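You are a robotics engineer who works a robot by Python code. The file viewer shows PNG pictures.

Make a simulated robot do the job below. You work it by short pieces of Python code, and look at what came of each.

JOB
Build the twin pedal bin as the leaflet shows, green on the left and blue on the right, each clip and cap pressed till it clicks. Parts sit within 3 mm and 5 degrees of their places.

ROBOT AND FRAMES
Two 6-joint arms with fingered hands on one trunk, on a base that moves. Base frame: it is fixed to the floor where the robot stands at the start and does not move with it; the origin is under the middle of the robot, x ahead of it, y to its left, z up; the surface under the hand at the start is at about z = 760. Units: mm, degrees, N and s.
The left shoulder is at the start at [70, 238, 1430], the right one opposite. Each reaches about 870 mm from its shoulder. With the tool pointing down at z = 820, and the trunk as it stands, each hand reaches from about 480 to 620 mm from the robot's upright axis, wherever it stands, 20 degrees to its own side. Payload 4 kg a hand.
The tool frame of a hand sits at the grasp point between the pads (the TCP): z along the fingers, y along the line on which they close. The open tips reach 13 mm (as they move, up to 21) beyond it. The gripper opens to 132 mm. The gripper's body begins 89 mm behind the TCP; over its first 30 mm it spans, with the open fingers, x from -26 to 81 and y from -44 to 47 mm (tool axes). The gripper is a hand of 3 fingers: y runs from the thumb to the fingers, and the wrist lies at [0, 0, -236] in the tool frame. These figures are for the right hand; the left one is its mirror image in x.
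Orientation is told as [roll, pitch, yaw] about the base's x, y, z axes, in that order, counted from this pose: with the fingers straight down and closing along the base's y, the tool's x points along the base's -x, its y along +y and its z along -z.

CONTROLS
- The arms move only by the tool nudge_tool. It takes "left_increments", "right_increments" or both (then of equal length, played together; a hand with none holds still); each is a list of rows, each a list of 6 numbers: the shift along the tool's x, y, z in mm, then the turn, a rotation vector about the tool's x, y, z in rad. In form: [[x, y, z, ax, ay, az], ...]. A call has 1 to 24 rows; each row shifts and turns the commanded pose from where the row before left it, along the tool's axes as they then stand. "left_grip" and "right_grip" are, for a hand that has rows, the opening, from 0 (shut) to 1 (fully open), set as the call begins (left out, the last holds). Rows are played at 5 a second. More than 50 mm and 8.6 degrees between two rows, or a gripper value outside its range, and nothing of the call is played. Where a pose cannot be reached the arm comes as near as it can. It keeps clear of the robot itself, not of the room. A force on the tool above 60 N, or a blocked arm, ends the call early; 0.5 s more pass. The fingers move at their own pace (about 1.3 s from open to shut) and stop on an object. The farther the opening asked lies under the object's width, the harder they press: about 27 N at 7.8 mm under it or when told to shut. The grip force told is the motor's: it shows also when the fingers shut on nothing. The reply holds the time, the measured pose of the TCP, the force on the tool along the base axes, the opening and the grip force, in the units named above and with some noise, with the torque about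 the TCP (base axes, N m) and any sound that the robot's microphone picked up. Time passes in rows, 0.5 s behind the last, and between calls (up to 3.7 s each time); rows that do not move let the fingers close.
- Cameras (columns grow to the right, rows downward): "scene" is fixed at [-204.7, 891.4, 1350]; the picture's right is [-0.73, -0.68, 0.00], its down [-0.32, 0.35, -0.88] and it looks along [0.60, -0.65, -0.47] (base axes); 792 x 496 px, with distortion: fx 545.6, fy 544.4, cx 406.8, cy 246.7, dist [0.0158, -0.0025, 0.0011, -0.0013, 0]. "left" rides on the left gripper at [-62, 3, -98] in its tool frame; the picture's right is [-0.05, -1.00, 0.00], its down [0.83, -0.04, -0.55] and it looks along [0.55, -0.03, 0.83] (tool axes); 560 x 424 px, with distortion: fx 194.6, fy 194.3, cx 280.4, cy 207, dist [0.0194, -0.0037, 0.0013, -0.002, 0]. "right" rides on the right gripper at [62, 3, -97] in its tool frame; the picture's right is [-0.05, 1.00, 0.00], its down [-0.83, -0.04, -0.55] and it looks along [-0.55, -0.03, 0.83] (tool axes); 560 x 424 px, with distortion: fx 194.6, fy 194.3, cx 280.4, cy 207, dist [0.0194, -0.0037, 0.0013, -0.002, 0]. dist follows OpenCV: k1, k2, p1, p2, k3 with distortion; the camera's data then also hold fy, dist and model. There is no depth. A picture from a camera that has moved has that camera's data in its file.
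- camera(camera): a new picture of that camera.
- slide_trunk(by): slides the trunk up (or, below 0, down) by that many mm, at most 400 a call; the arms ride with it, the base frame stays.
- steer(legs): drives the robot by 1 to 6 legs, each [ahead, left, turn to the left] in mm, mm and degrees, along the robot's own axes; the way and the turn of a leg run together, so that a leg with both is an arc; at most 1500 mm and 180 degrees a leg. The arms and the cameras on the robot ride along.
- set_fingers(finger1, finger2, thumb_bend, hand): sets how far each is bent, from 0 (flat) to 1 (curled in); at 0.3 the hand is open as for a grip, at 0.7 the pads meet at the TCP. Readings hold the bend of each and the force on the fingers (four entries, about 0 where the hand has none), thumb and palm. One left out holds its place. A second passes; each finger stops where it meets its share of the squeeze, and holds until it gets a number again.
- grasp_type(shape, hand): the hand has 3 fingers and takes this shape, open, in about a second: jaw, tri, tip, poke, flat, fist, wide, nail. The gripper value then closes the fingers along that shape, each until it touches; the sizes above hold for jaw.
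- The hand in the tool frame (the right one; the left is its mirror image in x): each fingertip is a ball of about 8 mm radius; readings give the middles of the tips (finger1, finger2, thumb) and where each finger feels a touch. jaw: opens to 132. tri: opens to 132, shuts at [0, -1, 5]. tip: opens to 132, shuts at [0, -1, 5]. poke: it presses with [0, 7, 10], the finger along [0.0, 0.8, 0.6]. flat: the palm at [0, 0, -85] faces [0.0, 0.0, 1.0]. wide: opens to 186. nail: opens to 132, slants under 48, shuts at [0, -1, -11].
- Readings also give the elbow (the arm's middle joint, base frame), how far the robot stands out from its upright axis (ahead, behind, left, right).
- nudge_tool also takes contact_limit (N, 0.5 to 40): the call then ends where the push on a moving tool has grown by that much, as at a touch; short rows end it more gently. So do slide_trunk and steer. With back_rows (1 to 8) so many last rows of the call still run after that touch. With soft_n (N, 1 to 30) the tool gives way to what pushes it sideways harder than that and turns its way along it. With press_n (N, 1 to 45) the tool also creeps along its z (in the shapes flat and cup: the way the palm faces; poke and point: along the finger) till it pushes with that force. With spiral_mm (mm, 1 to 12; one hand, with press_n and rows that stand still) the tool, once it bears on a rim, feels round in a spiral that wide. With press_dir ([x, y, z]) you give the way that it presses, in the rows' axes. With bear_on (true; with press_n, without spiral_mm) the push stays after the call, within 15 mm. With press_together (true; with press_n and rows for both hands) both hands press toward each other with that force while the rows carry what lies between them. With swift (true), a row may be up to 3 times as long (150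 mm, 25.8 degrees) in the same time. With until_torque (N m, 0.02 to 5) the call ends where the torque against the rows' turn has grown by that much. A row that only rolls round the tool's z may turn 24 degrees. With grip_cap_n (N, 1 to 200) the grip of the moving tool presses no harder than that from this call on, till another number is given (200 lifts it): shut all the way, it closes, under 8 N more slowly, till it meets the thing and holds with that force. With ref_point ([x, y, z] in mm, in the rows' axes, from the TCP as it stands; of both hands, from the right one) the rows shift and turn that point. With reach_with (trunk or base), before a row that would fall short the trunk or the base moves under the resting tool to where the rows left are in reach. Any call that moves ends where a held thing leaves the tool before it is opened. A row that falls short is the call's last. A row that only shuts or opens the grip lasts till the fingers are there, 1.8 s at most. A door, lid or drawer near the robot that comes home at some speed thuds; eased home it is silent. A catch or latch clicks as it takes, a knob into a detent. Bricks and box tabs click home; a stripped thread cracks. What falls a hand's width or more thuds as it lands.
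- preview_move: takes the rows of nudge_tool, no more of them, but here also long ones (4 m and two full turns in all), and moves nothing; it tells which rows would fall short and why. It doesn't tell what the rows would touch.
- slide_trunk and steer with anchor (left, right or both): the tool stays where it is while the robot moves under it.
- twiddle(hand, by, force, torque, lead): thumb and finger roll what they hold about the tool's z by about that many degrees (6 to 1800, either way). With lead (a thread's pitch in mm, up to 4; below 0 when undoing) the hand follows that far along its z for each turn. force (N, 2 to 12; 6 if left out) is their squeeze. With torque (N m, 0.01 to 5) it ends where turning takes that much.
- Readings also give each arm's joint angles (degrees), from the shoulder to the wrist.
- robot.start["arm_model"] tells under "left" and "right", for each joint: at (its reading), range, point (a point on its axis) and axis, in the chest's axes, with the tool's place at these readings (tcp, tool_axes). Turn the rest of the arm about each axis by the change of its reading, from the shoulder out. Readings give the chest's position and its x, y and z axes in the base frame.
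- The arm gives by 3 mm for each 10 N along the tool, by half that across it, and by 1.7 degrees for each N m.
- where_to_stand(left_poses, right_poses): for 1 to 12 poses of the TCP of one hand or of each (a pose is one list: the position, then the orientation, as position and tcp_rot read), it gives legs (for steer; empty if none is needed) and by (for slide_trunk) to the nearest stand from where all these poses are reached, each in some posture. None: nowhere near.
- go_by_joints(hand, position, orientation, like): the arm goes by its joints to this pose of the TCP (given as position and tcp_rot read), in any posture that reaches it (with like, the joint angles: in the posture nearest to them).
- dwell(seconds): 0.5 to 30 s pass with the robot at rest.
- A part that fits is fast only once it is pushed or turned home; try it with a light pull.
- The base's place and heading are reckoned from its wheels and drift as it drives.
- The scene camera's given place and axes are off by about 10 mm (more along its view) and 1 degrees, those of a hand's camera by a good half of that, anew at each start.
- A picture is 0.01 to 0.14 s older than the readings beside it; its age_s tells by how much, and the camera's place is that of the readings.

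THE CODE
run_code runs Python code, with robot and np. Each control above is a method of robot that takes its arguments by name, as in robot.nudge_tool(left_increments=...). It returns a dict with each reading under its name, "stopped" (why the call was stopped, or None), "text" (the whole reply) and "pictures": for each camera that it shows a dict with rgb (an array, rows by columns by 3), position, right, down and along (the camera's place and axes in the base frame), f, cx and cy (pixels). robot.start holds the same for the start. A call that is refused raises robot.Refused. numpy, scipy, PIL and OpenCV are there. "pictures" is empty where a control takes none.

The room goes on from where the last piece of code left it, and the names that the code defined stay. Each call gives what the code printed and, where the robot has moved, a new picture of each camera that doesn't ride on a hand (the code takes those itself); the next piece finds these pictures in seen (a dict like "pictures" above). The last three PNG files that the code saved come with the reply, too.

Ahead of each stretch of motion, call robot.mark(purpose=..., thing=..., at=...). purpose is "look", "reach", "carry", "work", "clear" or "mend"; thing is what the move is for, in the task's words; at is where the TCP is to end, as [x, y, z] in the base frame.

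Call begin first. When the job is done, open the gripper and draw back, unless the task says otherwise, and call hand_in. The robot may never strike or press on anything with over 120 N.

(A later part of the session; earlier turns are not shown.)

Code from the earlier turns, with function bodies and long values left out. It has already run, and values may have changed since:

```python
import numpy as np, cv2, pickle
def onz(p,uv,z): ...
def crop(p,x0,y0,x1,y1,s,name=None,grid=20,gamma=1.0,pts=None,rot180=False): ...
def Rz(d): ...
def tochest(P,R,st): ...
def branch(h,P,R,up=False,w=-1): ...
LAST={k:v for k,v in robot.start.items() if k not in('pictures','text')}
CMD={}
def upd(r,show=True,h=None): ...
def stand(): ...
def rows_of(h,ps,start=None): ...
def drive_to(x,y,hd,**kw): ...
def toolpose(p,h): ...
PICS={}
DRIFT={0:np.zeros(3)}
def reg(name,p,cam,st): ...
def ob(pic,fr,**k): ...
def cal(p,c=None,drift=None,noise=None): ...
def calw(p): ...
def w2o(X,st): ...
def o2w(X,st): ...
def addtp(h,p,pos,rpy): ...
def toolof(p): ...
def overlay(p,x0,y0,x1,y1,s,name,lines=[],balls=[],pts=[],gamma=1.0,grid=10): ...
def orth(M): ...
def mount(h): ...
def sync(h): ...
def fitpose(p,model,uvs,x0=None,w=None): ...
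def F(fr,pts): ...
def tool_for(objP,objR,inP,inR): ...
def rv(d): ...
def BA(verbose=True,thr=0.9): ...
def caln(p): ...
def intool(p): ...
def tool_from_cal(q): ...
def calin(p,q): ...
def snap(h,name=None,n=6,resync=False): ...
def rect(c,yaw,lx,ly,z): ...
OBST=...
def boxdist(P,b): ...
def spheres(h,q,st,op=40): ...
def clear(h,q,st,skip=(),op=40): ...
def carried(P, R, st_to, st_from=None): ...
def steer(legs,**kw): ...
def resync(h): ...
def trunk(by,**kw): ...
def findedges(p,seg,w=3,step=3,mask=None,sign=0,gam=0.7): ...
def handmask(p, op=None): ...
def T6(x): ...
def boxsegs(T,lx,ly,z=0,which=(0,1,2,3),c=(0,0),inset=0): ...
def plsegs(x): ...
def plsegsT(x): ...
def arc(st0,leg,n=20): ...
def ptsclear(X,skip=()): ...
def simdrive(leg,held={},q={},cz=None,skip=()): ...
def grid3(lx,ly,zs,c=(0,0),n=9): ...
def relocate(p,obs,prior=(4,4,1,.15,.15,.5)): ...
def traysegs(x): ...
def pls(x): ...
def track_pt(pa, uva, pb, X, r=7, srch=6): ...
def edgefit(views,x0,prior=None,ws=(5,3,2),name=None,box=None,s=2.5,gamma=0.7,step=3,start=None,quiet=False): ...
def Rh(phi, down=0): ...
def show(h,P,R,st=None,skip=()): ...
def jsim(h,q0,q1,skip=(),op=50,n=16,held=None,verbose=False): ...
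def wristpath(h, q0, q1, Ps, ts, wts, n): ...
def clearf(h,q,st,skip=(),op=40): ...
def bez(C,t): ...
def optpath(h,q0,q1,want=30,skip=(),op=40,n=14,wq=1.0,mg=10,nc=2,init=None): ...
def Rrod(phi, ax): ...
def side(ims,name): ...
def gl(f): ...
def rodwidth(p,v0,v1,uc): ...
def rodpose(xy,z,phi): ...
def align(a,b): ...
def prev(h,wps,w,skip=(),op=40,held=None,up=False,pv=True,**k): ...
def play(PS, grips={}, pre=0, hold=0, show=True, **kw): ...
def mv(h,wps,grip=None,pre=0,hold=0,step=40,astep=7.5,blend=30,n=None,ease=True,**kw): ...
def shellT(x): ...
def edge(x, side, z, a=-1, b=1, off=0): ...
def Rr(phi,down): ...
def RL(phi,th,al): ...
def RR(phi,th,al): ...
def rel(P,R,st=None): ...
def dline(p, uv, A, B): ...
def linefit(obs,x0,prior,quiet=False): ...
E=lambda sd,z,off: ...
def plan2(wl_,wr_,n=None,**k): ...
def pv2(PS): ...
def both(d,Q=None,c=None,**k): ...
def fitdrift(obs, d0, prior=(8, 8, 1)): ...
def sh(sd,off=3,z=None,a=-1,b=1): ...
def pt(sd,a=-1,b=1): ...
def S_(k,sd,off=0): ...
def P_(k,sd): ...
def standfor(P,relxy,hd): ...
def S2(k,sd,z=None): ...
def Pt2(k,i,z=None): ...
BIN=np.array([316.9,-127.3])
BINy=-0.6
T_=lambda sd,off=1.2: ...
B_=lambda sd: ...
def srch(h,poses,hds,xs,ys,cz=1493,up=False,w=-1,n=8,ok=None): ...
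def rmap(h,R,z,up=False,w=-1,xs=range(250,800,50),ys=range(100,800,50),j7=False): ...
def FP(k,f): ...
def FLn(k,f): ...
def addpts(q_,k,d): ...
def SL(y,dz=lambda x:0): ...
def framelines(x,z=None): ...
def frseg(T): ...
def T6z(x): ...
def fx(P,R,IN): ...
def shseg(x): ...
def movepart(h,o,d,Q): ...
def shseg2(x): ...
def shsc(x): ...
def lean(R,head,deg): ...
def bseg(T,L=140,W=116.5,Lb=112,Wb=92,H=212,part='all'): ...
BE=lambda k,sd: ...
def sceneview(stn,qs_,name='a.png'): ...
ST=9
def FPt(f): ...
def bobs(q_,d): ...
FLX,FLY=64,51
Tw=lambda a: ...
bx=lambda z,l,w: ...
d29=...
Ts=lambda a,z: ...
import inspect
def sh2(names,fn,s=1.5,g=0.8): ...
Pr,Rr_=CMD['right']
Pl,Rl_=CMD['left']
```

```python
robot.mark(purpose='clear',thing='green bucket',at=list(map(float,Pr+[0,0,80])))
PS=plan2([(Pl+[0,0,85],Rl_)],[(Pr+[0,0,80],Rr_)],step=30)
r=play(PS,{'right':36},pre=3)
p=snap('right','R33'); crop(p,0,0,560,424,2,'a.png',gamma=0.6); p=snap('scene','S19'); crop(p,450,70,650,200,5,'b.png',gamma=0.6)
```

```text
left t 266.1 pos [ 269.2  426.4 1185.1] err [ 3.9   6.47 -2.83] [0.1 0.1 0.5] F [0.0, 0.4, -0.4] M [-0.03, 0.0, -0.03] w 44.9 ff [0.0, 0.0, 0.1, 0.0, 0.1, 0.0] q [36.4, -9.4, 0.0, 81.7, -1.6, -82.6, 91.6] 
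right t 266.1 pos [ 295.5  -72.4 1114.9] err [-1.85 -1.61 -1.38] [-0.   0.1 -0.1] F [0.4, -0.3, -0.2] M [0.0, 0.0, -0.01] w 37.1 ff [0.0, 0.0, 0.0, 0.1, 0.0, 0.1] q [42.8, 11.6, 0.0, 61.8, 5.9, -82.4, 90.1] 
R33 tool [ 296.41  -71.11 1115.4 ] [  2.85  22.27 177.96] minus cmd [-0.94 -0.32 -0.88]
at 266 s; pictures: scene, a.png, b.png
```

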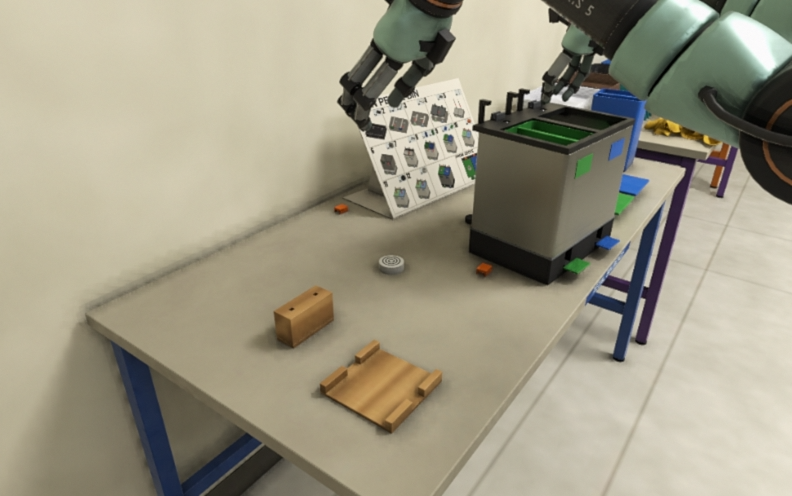

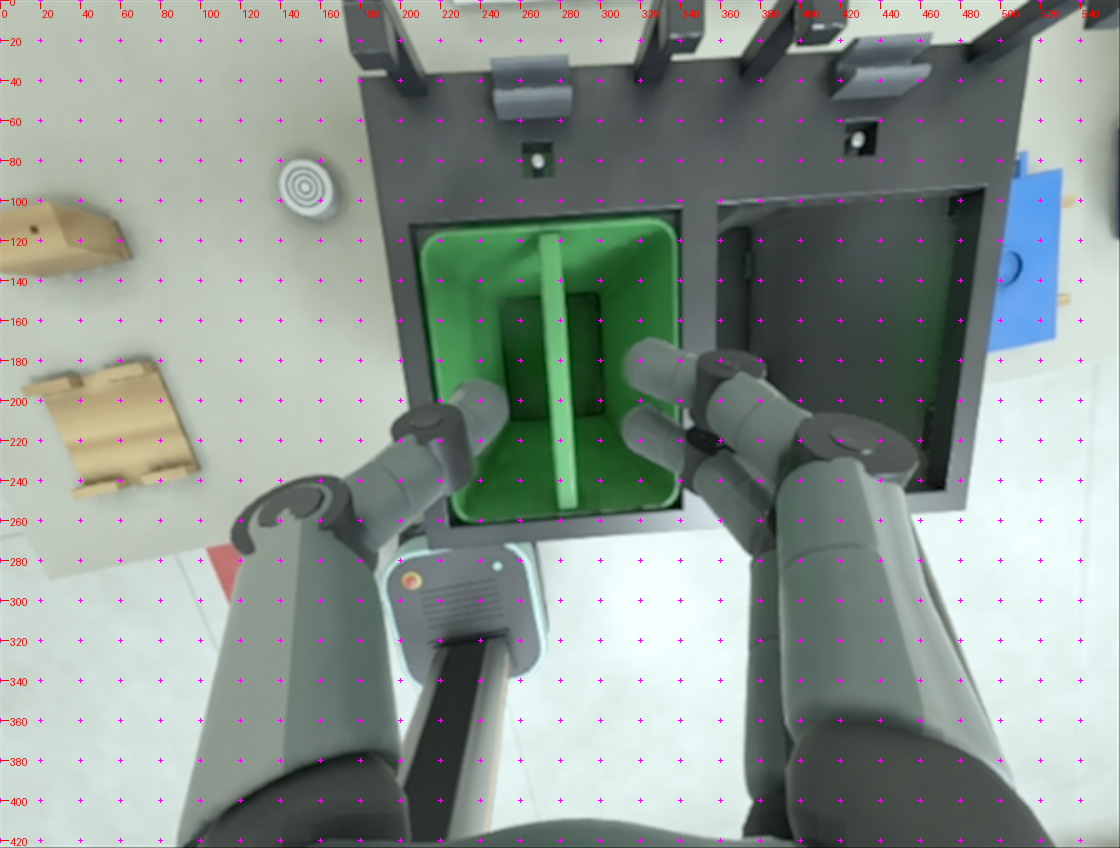

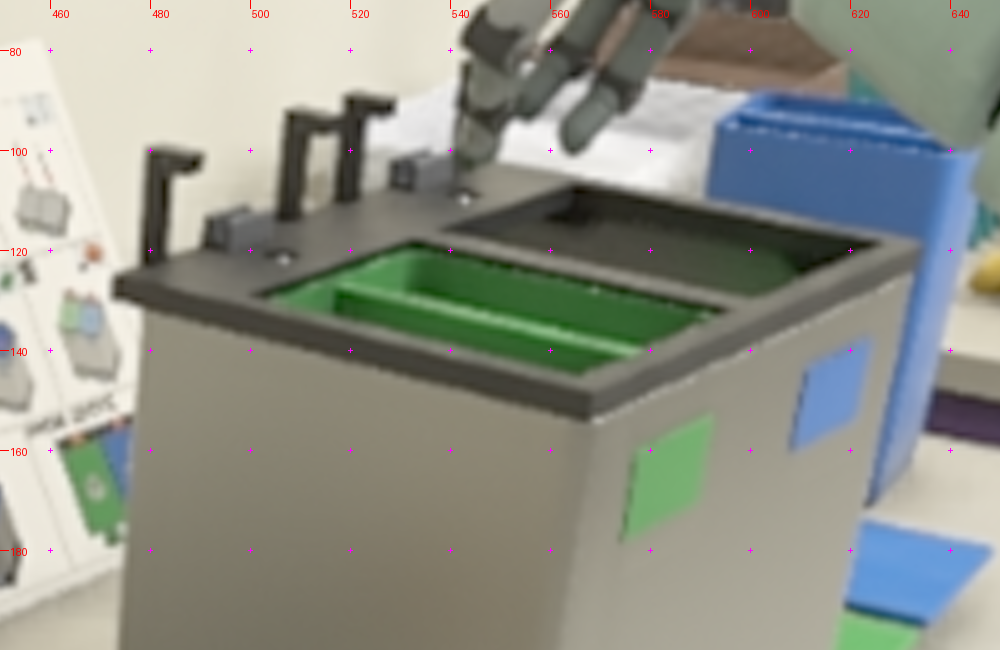

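```python
q33=cal(PICS['R33']); crop(q33,190,90,370,280,6,'a.png',10,0.6)
```

```text
at 266 s; pictures: a.png
```

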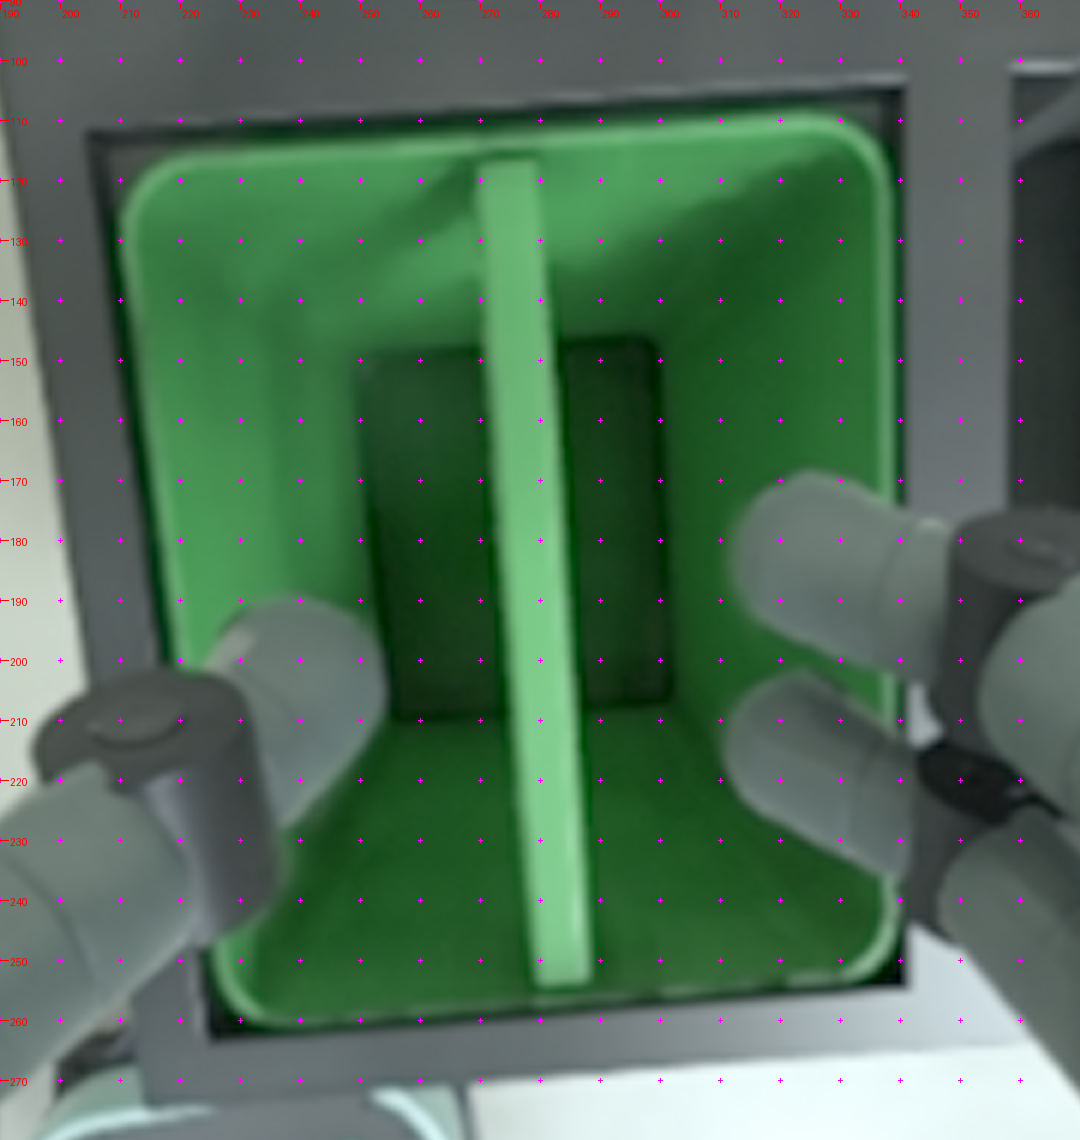

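```python
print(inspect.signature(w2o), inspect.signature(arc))
Bo=w2o([448,-768,0],ST); print(Bo, stand())
s=standfor(Bo,(716,-358),8.5); print(s)
leg=drive_to(*s); print(leg)
simdrive(leg)
print(OBST.keys())
```

```text
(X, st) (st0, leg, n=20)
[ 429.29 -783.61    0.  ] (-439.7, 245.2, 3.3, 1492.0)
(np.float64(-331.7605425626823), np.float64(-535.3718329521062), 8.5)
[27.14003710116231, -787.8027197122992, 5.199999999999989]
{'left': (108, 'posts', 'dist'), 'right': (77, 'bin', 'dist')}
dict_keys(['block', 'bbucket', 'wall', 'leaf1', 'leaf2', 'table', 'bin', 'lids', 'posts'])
at 266 s; pictures: none, as the robot has not moved
```

```python
robot.mark(purpose='reach',thing='blue bucket',at=[448,-768,1115])
r=steer([[float(v) for v in leg]]); ST=10; DRIFT[10]=DRIFT[9].copy()
r=upd(robot.dwell(seconds=0.8),False); print(stand())
p=snap('right','R34'); crop(p,0,0,560,424,2,'a.png',gamma=0.7); p=snap('left','L69'); crop(p,0,0,560,424,2,'b.png',gamma=0.7); p=snap('scene','S20')
```

```text
time: 270.2 | left_position: [363.1, -309.6, 1187.7] | left_tcp_rot: [-8.6, -35.2, 9.3] | left_force: [-0.4, 0.2, -0.9] | left_moment: [0.01, 0.0, -0.02] | left_gripper_width: 44.9 | left_grasp_force: 0.0 | left_finger forces: [0.0, 0.0, 0.0, 0.0, 0.0, 0.1] | left_fingertips: [[-12.2, 29.7, 5.1], [12.4, 29.7, 5.3], [0.0, -31.8, 3.6]] | left_joint angles: [36.3, -9.3, 0.0, 81.8, -1.4, -82.6, 91.6] | right_position: [426.3, -803.3, 1115.3] | right_tcp_rot: [2.8, 22.4, -177.6] | right_force: [0.4, 0.5, -0.2] | right_moment: [0.01, 0.01, 0.0] | right_gripper_width: 37.1 | right_grasp_force: 0.1 | right_finger forces: [0.0, 0.0, 0.1, 0.1, 0.0, 0.0] | right_fingertips: [[11.6, 26.1, 5.6], [-12.4, 26.3, 5.2], [0.3, -27.2, 4.0]] | right_joint angles: [42.8, 11.5, 0.0, 61.9, 5.8, -82.5, 90.2]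 | robot x, y, heading: [-323.7, -542.7, 7.9] | chest position: [-319.3, -546.7, 1493.6]
   left meas-cmd [-1.92  2.39 -0.23] [ 0.17 -0.08  0.14]
   right meas-cmd [-10.01  -4.74  -0.98] [ 0.04  0.08 -0.45]
(-326.4, -543.8, 7.8, 1493.7)
R34 tool [ 426.6  -801.61 1115.66] [   2.97   22.39 -177.57] minus cmd [-9.72 -3.05 -0.62]
L69 tool [ 363.9  -306.86 1185.67] [ -8.82 -35.13   9.36] minus cmd [-1.12  5.13 -2.26]
at 271 s; pictures: scene, a.png, b.png
```

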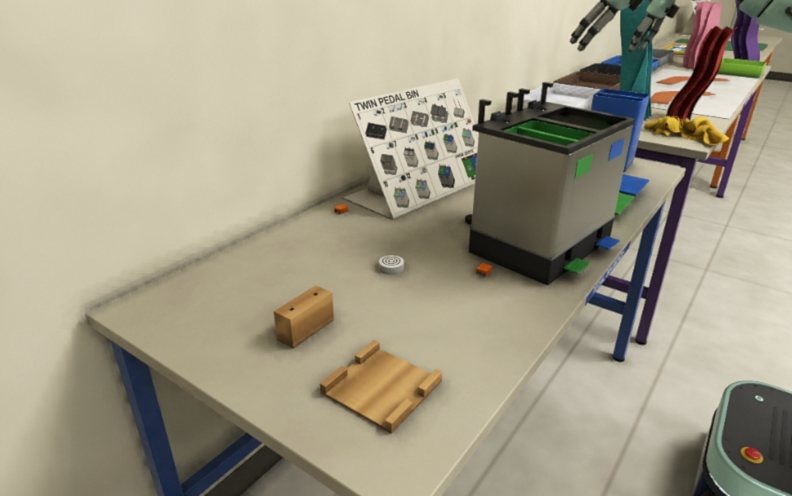

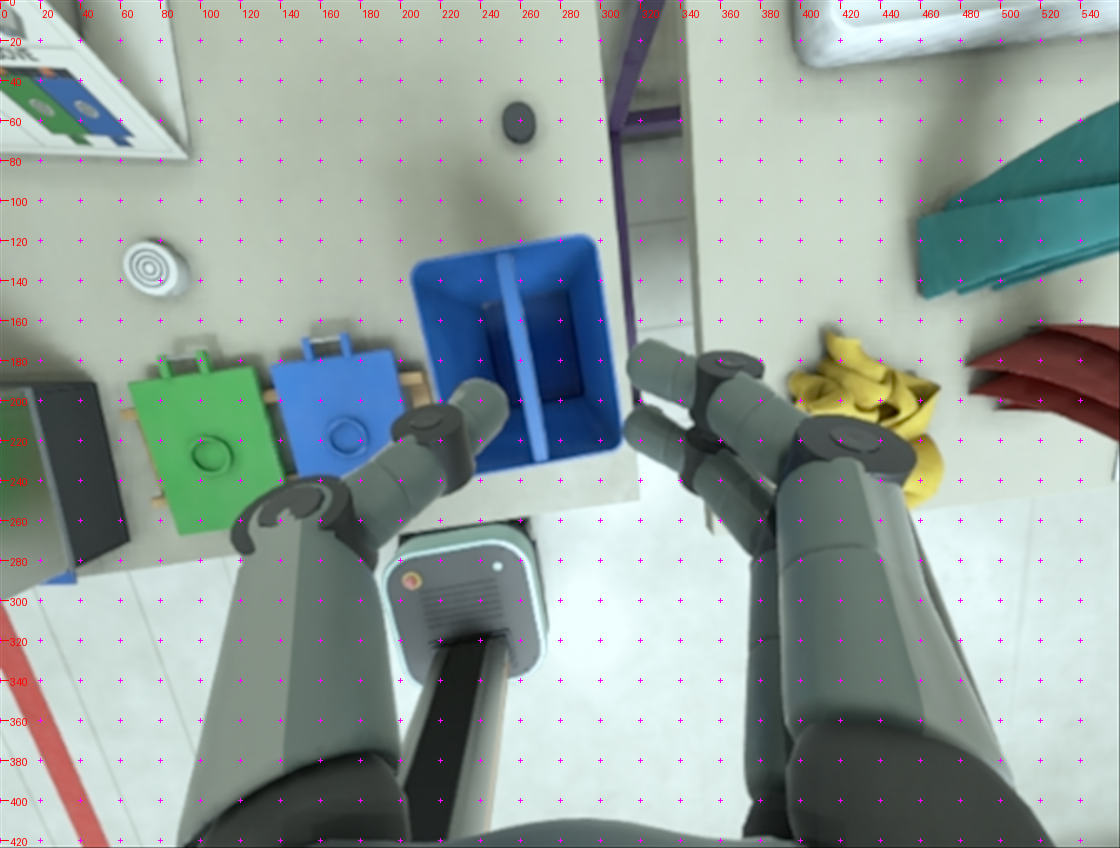

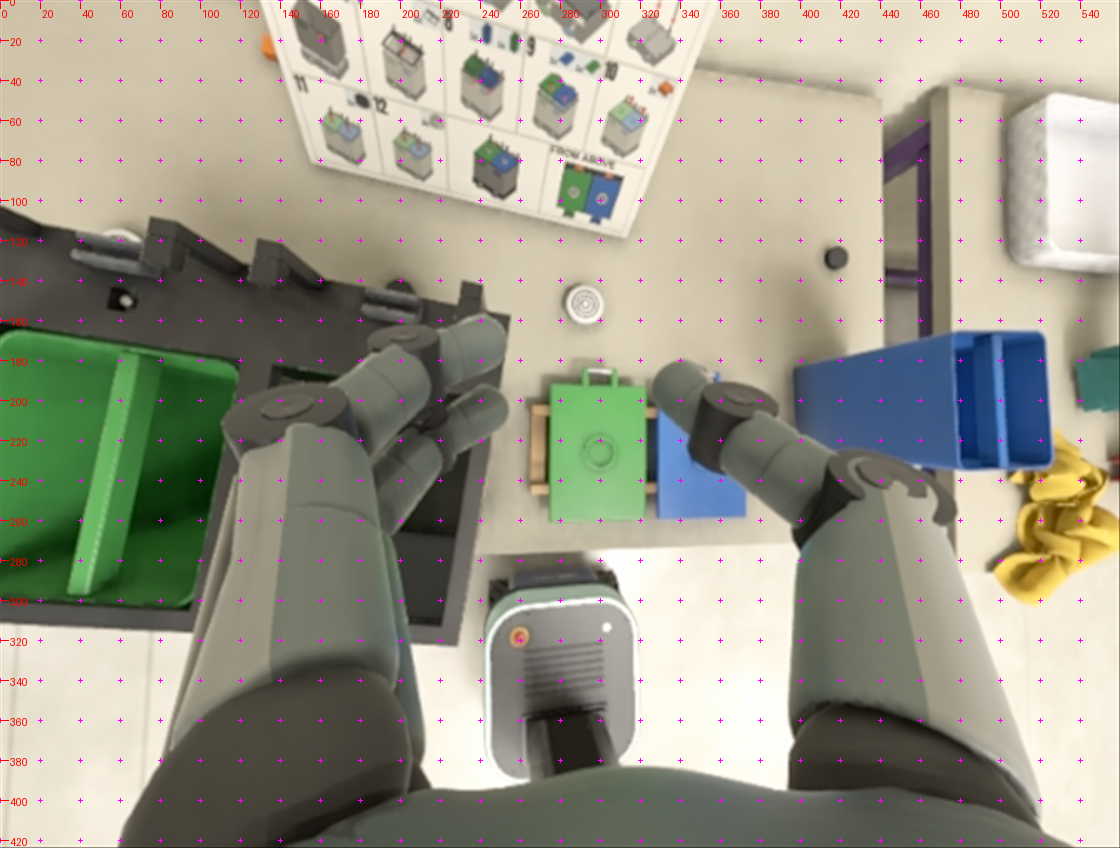

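```python
q34=cal(PICS['R34']); m34=handmask(PICS['R34'])
def bksegs(x):
    T=lambda P:Rz(x[3])@np.array(P,float)+x[:3]
    return [(T([70.9,-48,0]),T([70.9,48,0])),(T([-70.9,-48,0]),T([-70.9,48,0])),(T([-58,59,0]),T([58,59,0])),(T([-58,-59,0]),T([58,-59,0])),
            (T([-62,4.5,-1.5]),T([62,4.5,-1.5])),(T([-62,-4.5,-1.5]),T([62,-4.5,-1.5]))]
c=onz(q34,(261,178),977); print(c, onz(q34,(252.5,128),976),onz(q34,(270,229),976))
xb=edgefit([(q34,bksegs,m34)],[c[0],c[1],977.5,8],prior=(20,20,3,10),name=['a.png'],box=[(190,100,330,250)],s=7)
l69=cal(PICS['L69'])
for nm,pp,uv,z in [('capB',l69,(292.5,151.5),778),('capB',q34,(74.5,134),778),('discB',l69,(418,128.5),770),('discB',q34,(259.5,61),770),('frRR',l69,(255,157.5),1044),('frFR',l69,(228.5,322),1044),('holeL',l69,(61,149),1044)]:
    X=onz(pp,uv,z); print(nm,X,o2w(X,9))
FT=lambda P:Rz(BINy)@np.array(P,float)+[BIN[0],BIN[1],0]
print(FT([109.8,-140,1044]),FT([-100,-140,1044]),FT([77.5,70,1044]))
```

```text
[ 437.6  -779.74  977.  ] [ 498.73 -772.11  976.  ] [ 368.34 -788.8   976.  ]
fit [ 433.64 -779.14  970.92    8.28] +- [0.18 0.15 0.49 0.21] [(0, 0, 25, 0.0, 0.3), (0, 1, 22, 0.0, 0.2), (0, 2, 17, -0.2, 0.2), (0, 3, 24, 0.1, 0.1), (0, 4, 30, 0.4, 0.4), (0, 5, 30, -1.5, 1.5)]
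capB [ 530.08 -381.55  778.  ] [ 538.82 -363.57  778.  ]
capB [ 531.13 -379.07  778.  ] [ 539.8  -361.06  778.  ]
discB [ 668.06 -769.36  770.  ] [ 686.34 -747.85  770.  ]
discB [ 670.48 -773.45  770.  ] [ 688.87 -751.88  770.  ]
frRR [ 422.47 -283.76 1044.  ] [ 428.82 -268.47 1044.  ]
frFR [ 213.25 -275.82 1044.  ] [ 219.47 -265.71 1044.  ]
holeL [ 397.98  -73.2  1044.  ] [ 399.13  -58.58 1044.  ]
[ 425.23 -268.44 1044.  ] [ 215.44 -266.25 1044.  ] [ 395.13  -58.12 1044.  ]
at 271 s; pictures: a.png
```

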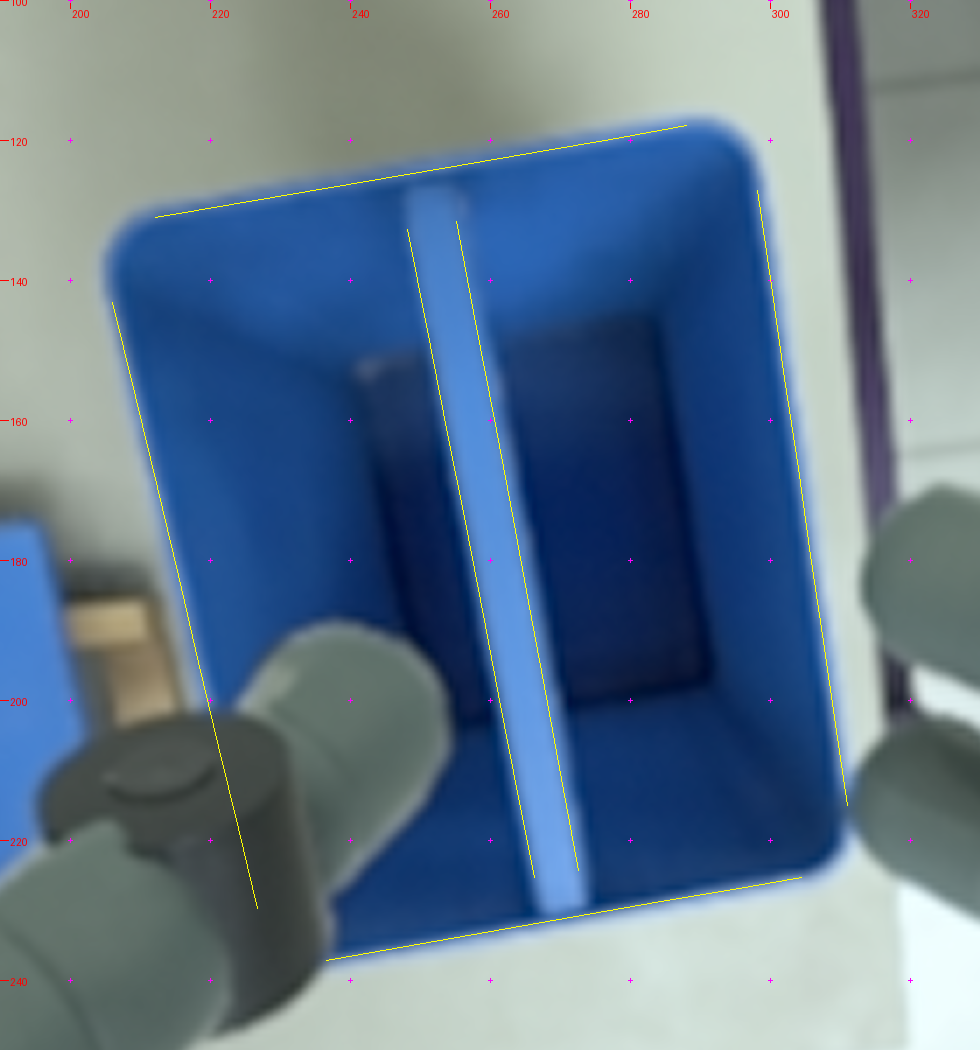

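```python
DRIFT[10]=np.array([-0.5,12.7,1.45])
resync('right'); 
Rg=Rr(8.3,68); Cc=np.array([433.8,-779.3,968.5]); Pg=Cc-Rg@[0,-0.5,4.5]
wps=[(Pg+[0,0,50],Rg),(Pg,Rg)]
prev('right',wps,-1,skip=('bbucket',),op=36,step=35)
robot.mark(purpose='reach',thing='blue bucket',at=list(map(float,Pg)))
r=mv('right',wps,step=35,hold=1)
p=snap('right','R35'); q35=cal(p)
xb=edgefit([(q35,bksegs,handmask(p))],[433.6,-779.2,977.5,8.3],prior=(20,20,3,10),ws=(8,5,3,2),name=['a.png'],s=2)
```

```text
[ 427. -799. 1101.] [ 44.  11.   0.  56.   6. -78.  89.] 34 (330, 'lids', 'dist') 
[ 429. -792. 1073.] [ 44.  11.   0.  51.   8. -73.  86.] 29 (303, 'lids', 'dist') 
[ 431. -785. 1045.] [ 46.  10.   0.  44.   9. -68.  83.] 22 (275, 'lids', 'dist') 
[ 432. -781. 1016.] [ 48.  10.   0.  34.  10. -61.  81.] 12 (248, 'lids', 'dist') 
[ 432. -780.  987.] none
[ 432. -780.  973.] none
6 every row is in reach
right fingertips at the last pose, as now bent (base frame): [[450.0, -804.0, 972.0], [428.0, -808.0, 963.0], [431.0, -754.0, 969.0]]
right t 273.1 pos [ 431.4 -779.6  974.4] err [-0.8   0.44  1.73] [0.1 0.  0. ] F [-0.1, -0.3, 0.0] M [-0.01, -0.01, 0.01] w 37.1 ff [0.0, 0.0, 0.0, 0.1, 0.1, 0.0] q [60.6, 9.1, 0.0, 2.6, 11.0, -41.9, 75.6] 
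R35 tool [ 432.31 -779.33  973.5 ] [  -0.06   21.82 -171.71] minus cmd [0.11 0.71 0.83]
fit [ 432.94 -780.87  974.6     8.26] +- [0.07 0.08 0.11 0.1 ] [(0, 0, 50, 0.0, 0.2), (0, 1, 39, 0.1, 0.1), (0, 2, 36, -1.6, 1.7), (0, 3, 27, 0.0, 0.1), (0, 4, 58, 0.2, 0.3), (0, 5, 29, -2.1, 2.1)]
at 273 s; pictures: scene, a.png
```

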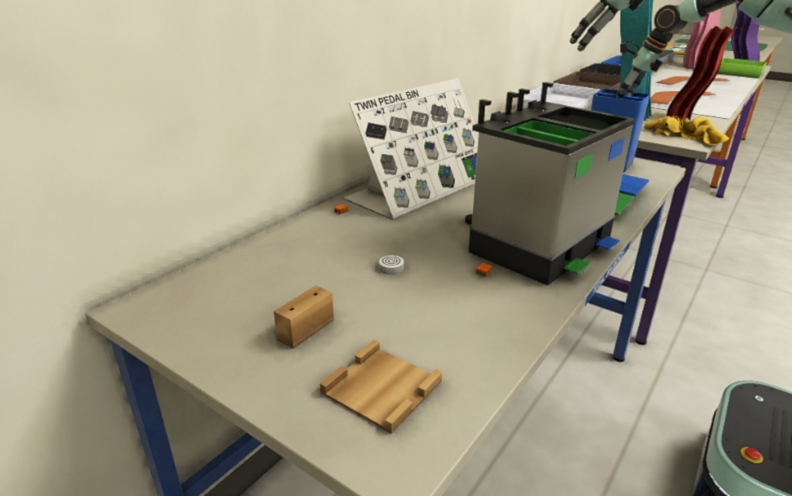

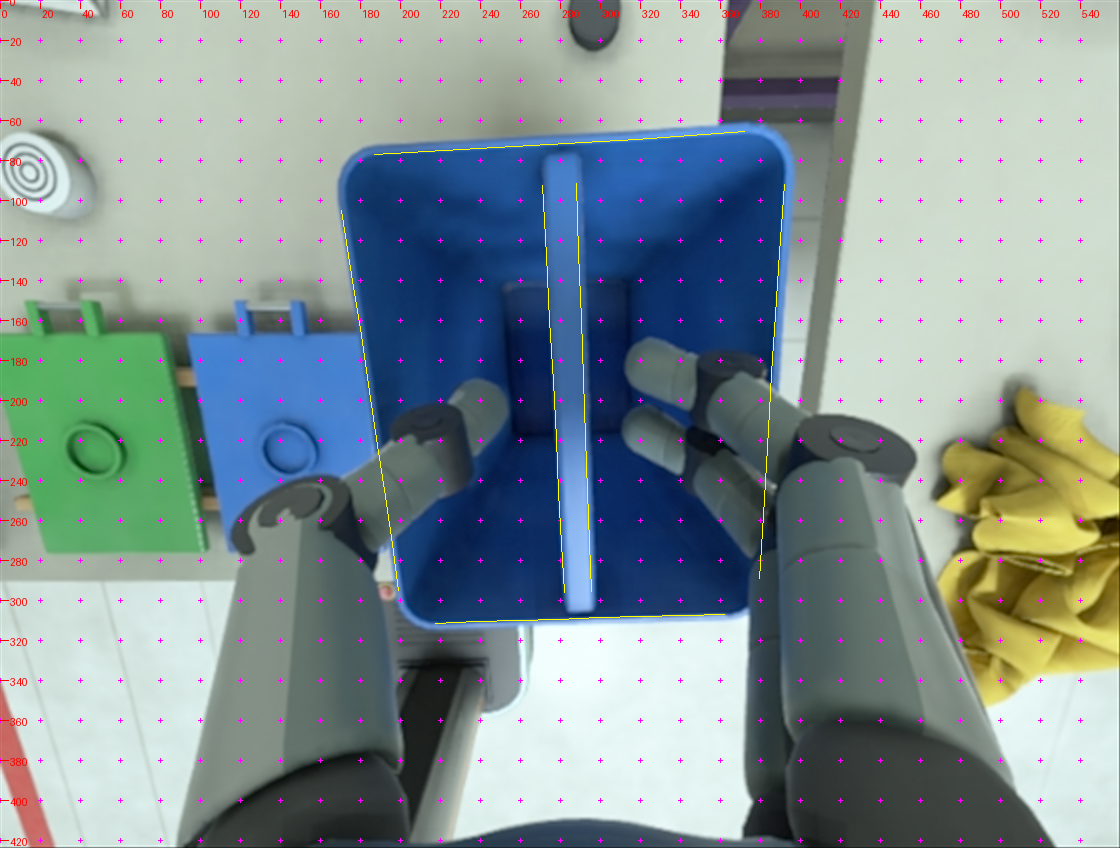

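```python
P,R=CMD['right']; st=stand(); print(st, Rz(-st[2])@(P-[st[0],st[1],0]))
for dz in [0,5,10,20,40]:
    print(dz,[ (up,w,np.round(branch('right',*tochest(P+[0,0,dz],R,st),up,w),1)) for up in (False,True) for w in (-1,) if branch('right',*tochest(P+[0,0,dz],R,st),up,w) is not None])
ps=[(P+[0,0,d],R) for d in [4,10,20,35,60,100,140,180,220,260,300]]
print(robot.preview_move(right_increments=rows_of('right',ps))['text'])
print(LAST['right_joint angles'],LAST['chest position'])
```

```text
(-326.4, -543.8, 7.8, 1491.7) [ 719.52 -337.01  972.67]
0 []
5 []
10 []
20 [(False, -1, array([ 52.1,   9.2,   0. ,  22.3,  10.2, -53.3,  78.8])), (True, -1, array([-105.6,  170.8,    0. ,   22.3, -168.7,  -31.2,   72.6]))]
40 [(False, -1, array([ 48.4,   9.5,   0. ,  32.8,  10.1, -60.1,  80.2])), (True, -1, array([ -98.6,  170.5,    0. ,   32.8, -169. ,  -27.6,   71.6]))]
every row is in reach
right fingertips at the last pose, as now bent (base frame): [[449.0, -804.0, 1273.0], [427.0, -808.0, 1264.0], [430.0, -754.0, 1269.0]]
[60.6, 9.1, 0.0, 2.6, 11.0, -41.9, 75.6] [-319.9, -541.7, 1491.7]
at 273 s; pictures: scene
```

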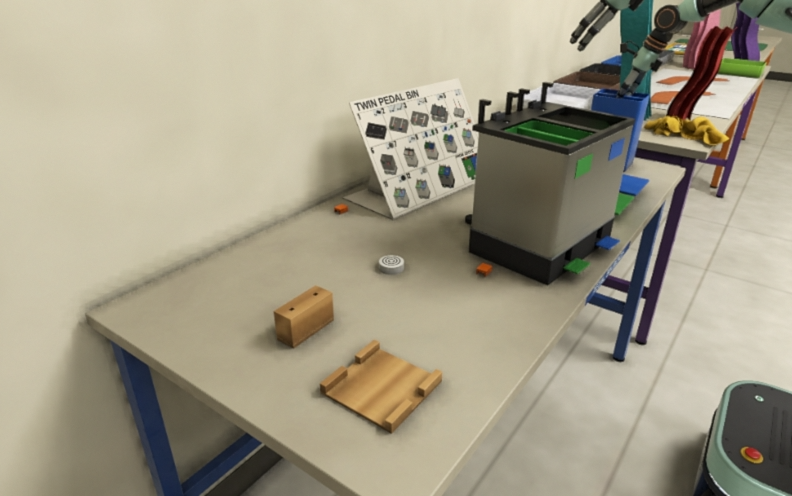

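```python
robot.mark(purpose='reach',thing='blue bucket',at=list(map(float,P)))
r=play({'right':[(P,R)]},{'right':0},hold=5)
p=snap('right','R36')
robot.mark(purpose='carry',thing='blue bucket',at=list(map(float,P+[0,0,300])))
r=play({'right':[(P+[0,0,d],R) for d in [3,8,16,28,40]]},hold=2)
p=snap('right','R37'); side([crop(PICS[n],130,40,430,340,3,None,10,0.6) for n in ('R36','R37')],'a.png')
```

```text
right t 276.0 pos [ 430.7 -779.7  973.6] err [-1.5   0.34  0.93] [-0.   0.1  0. ] F [0.07, -0.15, 0.2] M [-0.05, 0.02, -0.03] w 7.4 ff [12.7, 12.6, 0.1, 0.0, 25.1, 0.1] q [60.4, 9.0, 0.0, 2.8, 10.9, -42.0, 75.7] [[10.8, 3.8, 5.4], [-11.6, 4.7, 6.1], [0.7, -5.8, 3.1]]
R36 tool [ 432.45 -778.12  971.85] [  -0.09   21.69 -171.71] minus cmd [ 0.25  1.92 -0.82]
right t 277.5 pos [ 433.1 -780.2 1011.5] err [ 0.9  -0.16 -1.17] [0.1 0.1 0. ] F [-0.05, -0.07, -1.84] M [0.0, -0.03, 0.03] w 7.5 ff [13.2, 12.3, 0.0, 0.0, 25.5, 0.0] q [46.3, 9.8, 0.0, 37.2, 10.4, -62.2, 80.6] [[10.5, 4.4, 5.5], [-12.2, 4.8, 5.0], [0.3, -4.3, 2.1]]
R37 tool [ 433.56 -780.1  1012.71] [  -0.07   21.79 -171.75] minus cmd [ 1.35 -0.06  0.04]
at 278 s; pictures: scene, a.png
```

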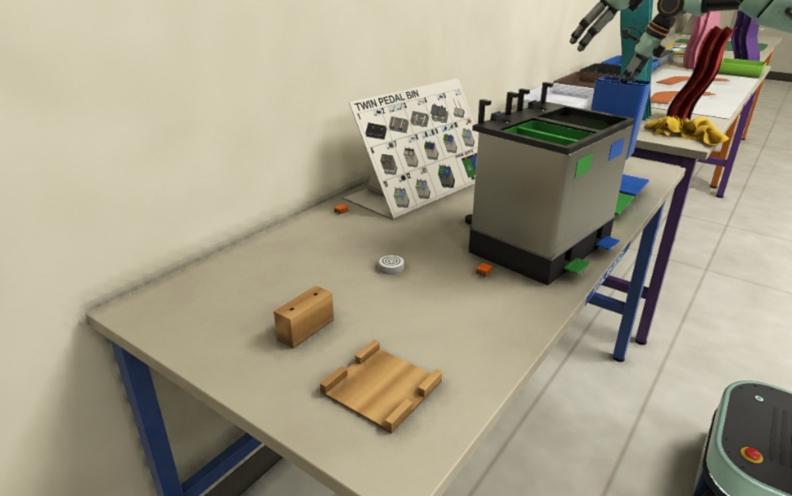

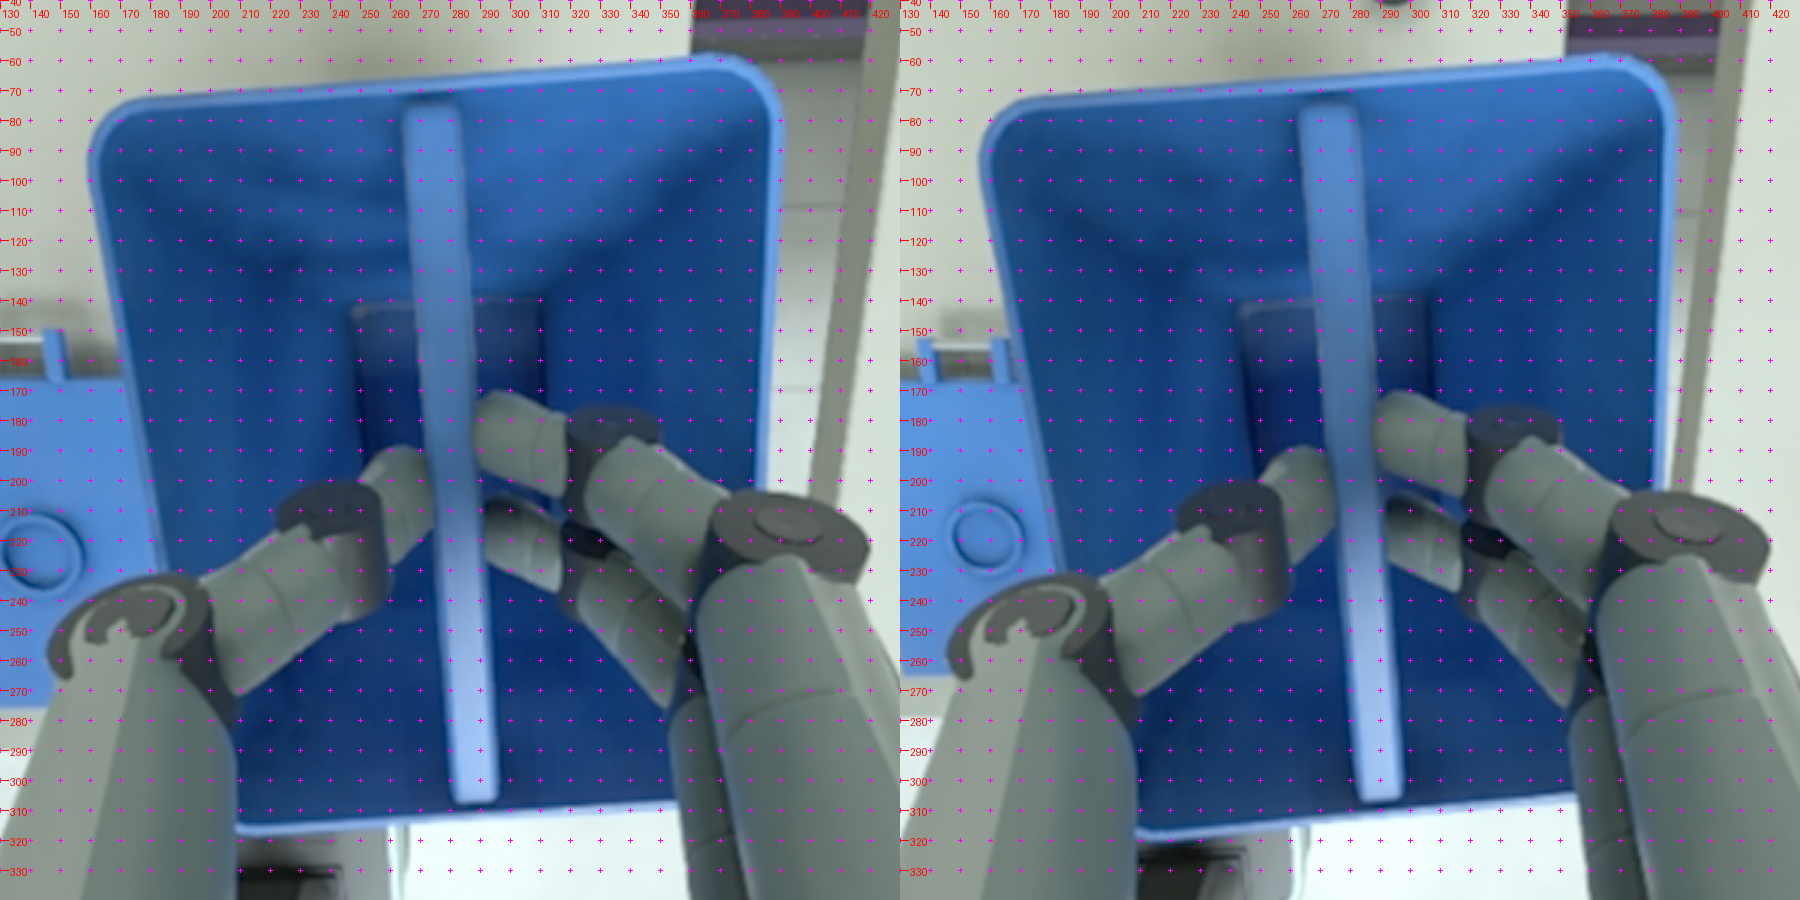

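```python
print(d29, FLX, FLY)
a=crop(PICS['R30'],230,125,325,200,9,None,5,0.45); b=crop(PICS['R37'],230,125,325,200,9,None,5,0.45); side([a,b],'a.png')
side([crop(PICS[n],150,50,400,130,3.6,None,10,0.6) for n in ('R30','R37')],'b.png')
side([crop(PICS[n],150,160,400,330,3.6,None,10,0.6) for n in ('R30','R37')],'c.png')
```

```text
{'B': [(190, 72.2), (360, 61.3)], 'F': [(215, 319), (350, 308.5)], 'L': [(161.3, 110), (181.7, 220)], 'R': [(389, 100), (385, 180)], 'fB': [(258, 142.5), (298, 140.4)], 'fL': [(244.3, 155), (247.6, 185)], 'fR': [(307.4, 150), (308, 168)]} 64 51
at 278 s; pictures: a.png, b.png, c.png
```

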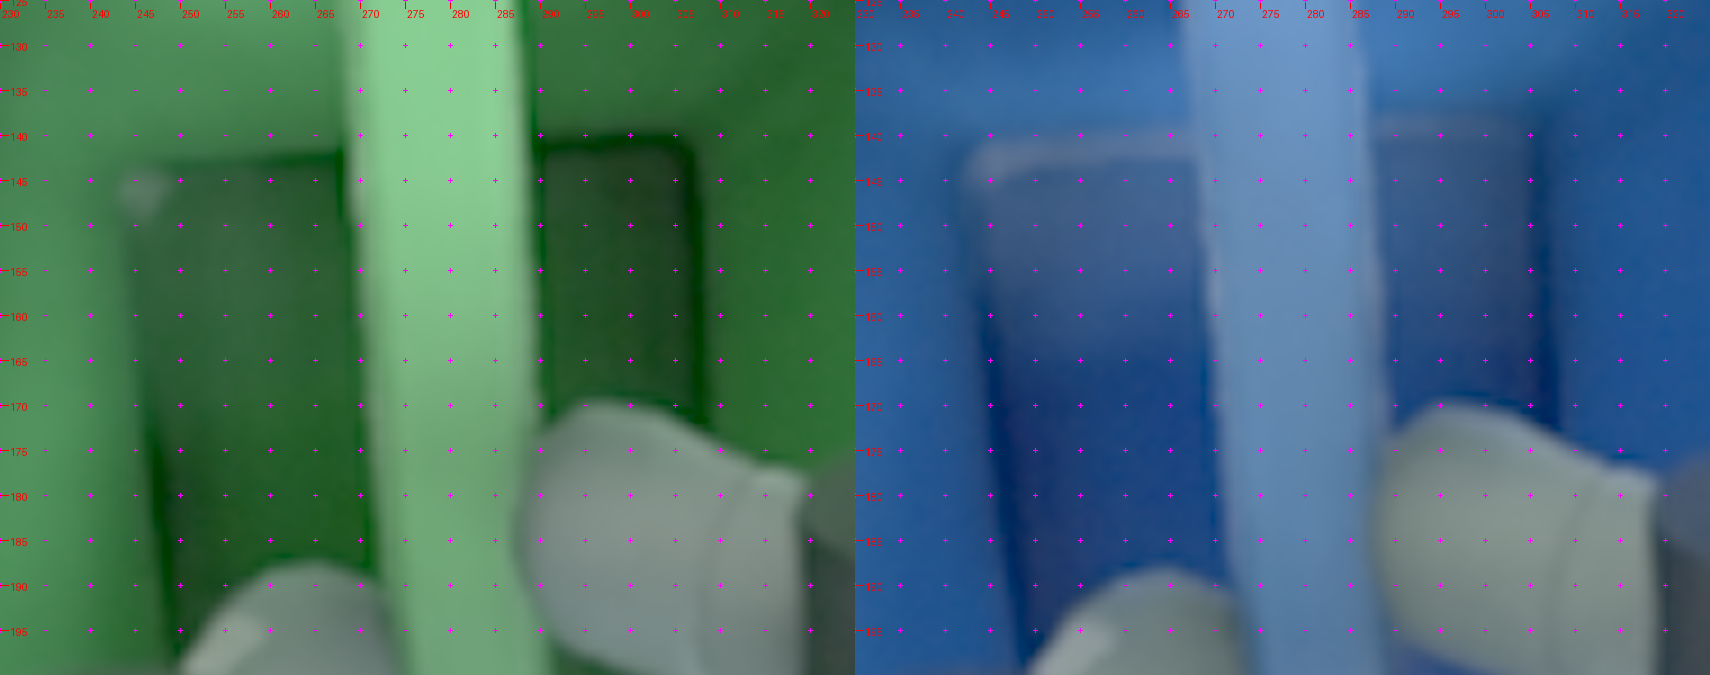

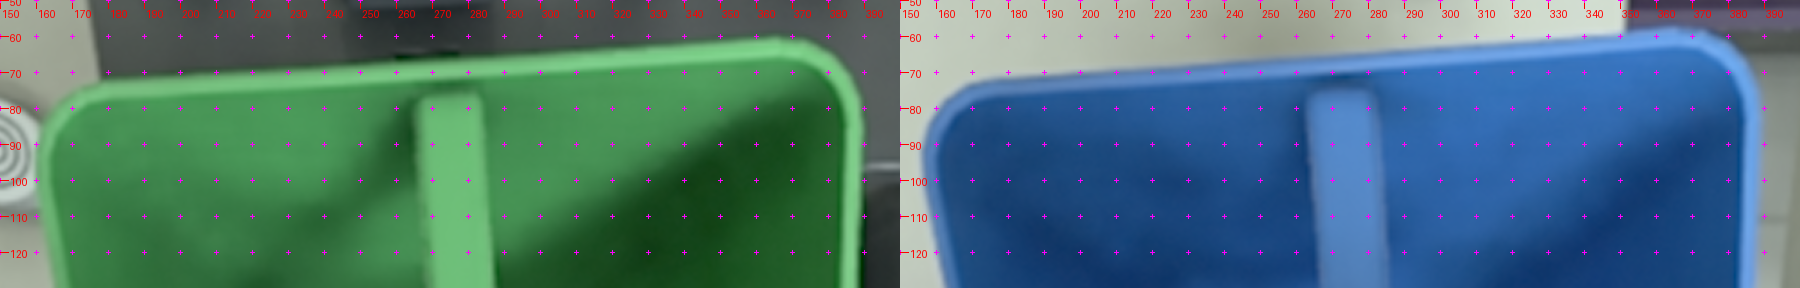

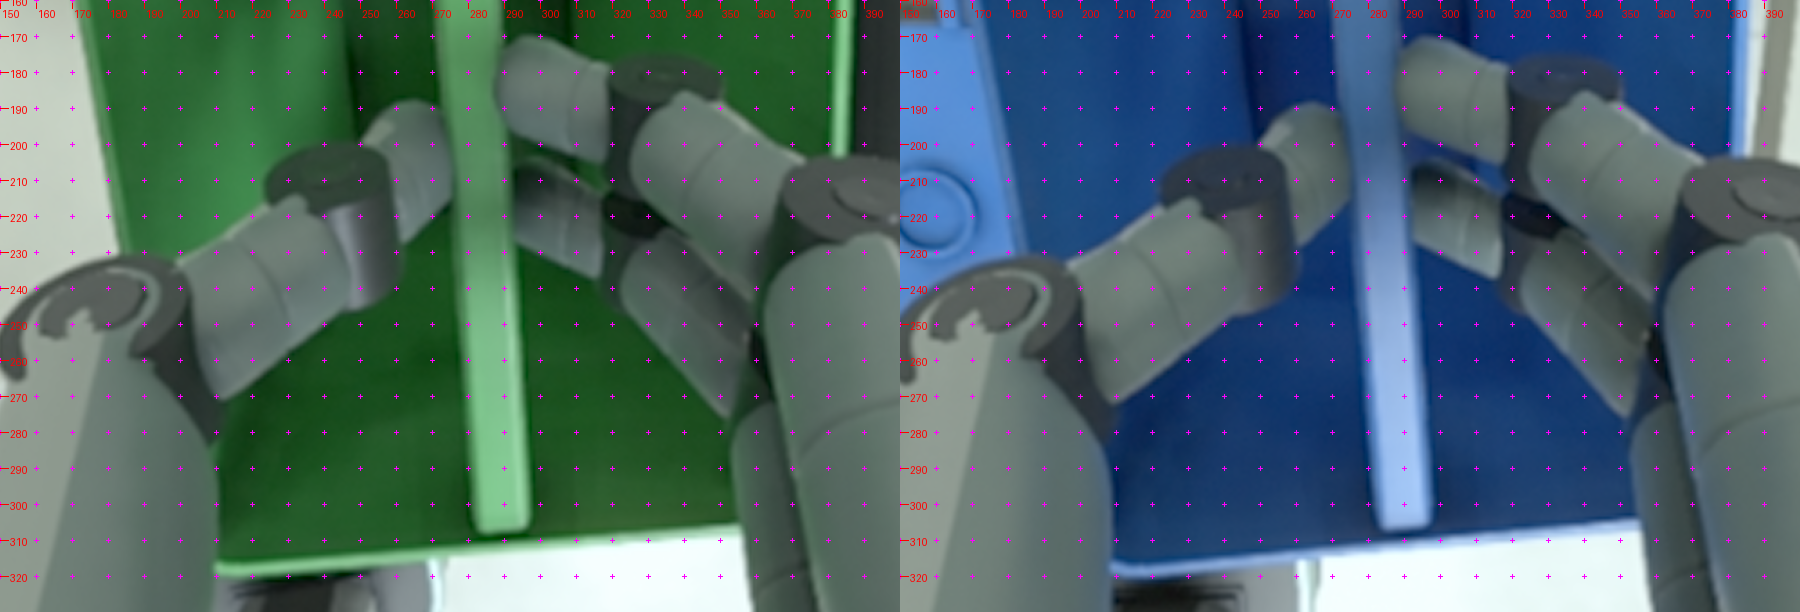

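```python
d37={'B': [(190, 71), (360, 58.6)], 'F': [(215, 319.3), (350, 307.3)], 'L': [(159.2, 110), (181, 220)], 'R': [(388.3, 100), (384.4, 180)], 'fB': [(258, 140.7), (298, 138.5)], 'fL': [(242.7, 155), (246.2, 185)], 'fR': [(306.7, 150), (307.6, 168)]}
q37=cal(PICS['R37']); x37=linefit(bobs(q37,d37),[433,-780,1017,0,0,8.3],(20,20,10,5,5,10))
x30=linefit(bobs(cal(PICS['R30']),d29),[297,-71,1106,0,0,-2],(20,20,10,5,5,10))
x32=linefit(bobs(cal(PICS['R32']),d29),[297,-71,1040,0,0,-2],(20,20,10,5,5,10))
print(toolof(PICS['R37'])[0],toolof(PICS['R32'])[0])
```

```text
fit [ 435.37 -780.53 1018.09    2.93    0.57    9.93] +- [0.2  0.21 0.19 0.13 0.17 0.17] res [-0.3, 0.4, 0.2, -0.4, -0.1, 0.5, 0.4, -0.8, 0.3, -0.5, -0.5, -0.4, 0.1, 0.2]
fit [ 298.68  -71.38 1106.13   -0.19    0.16   -1.79] +- [0.2  0.21 0.19 0.12 0.17 0.16] res [-0.2, 0.2, 0.4, -0.2, -0.5, 0.4, 0.6, -0.4, 0.0, -0.6, -0.0, 0.1, -0.2, -0.3]
fit [ 297.52  -71.96 1041.2    -0.07    0.08   -1.75] +- [0.2  0.21 0.19 0.12 0.17 0.16] res [-0.2, 0.2, 0.4, -0.2, -0.5, 0.4, 0.6, -0.4, 0.0, -0.6, -0.0, 0.1, -0.2, -0.3]
[ 433.56 -780.1  1012.71] [ 296.2   -71.33 1036.17]
at 278 s; pictures: none, as the robot has not moved
```

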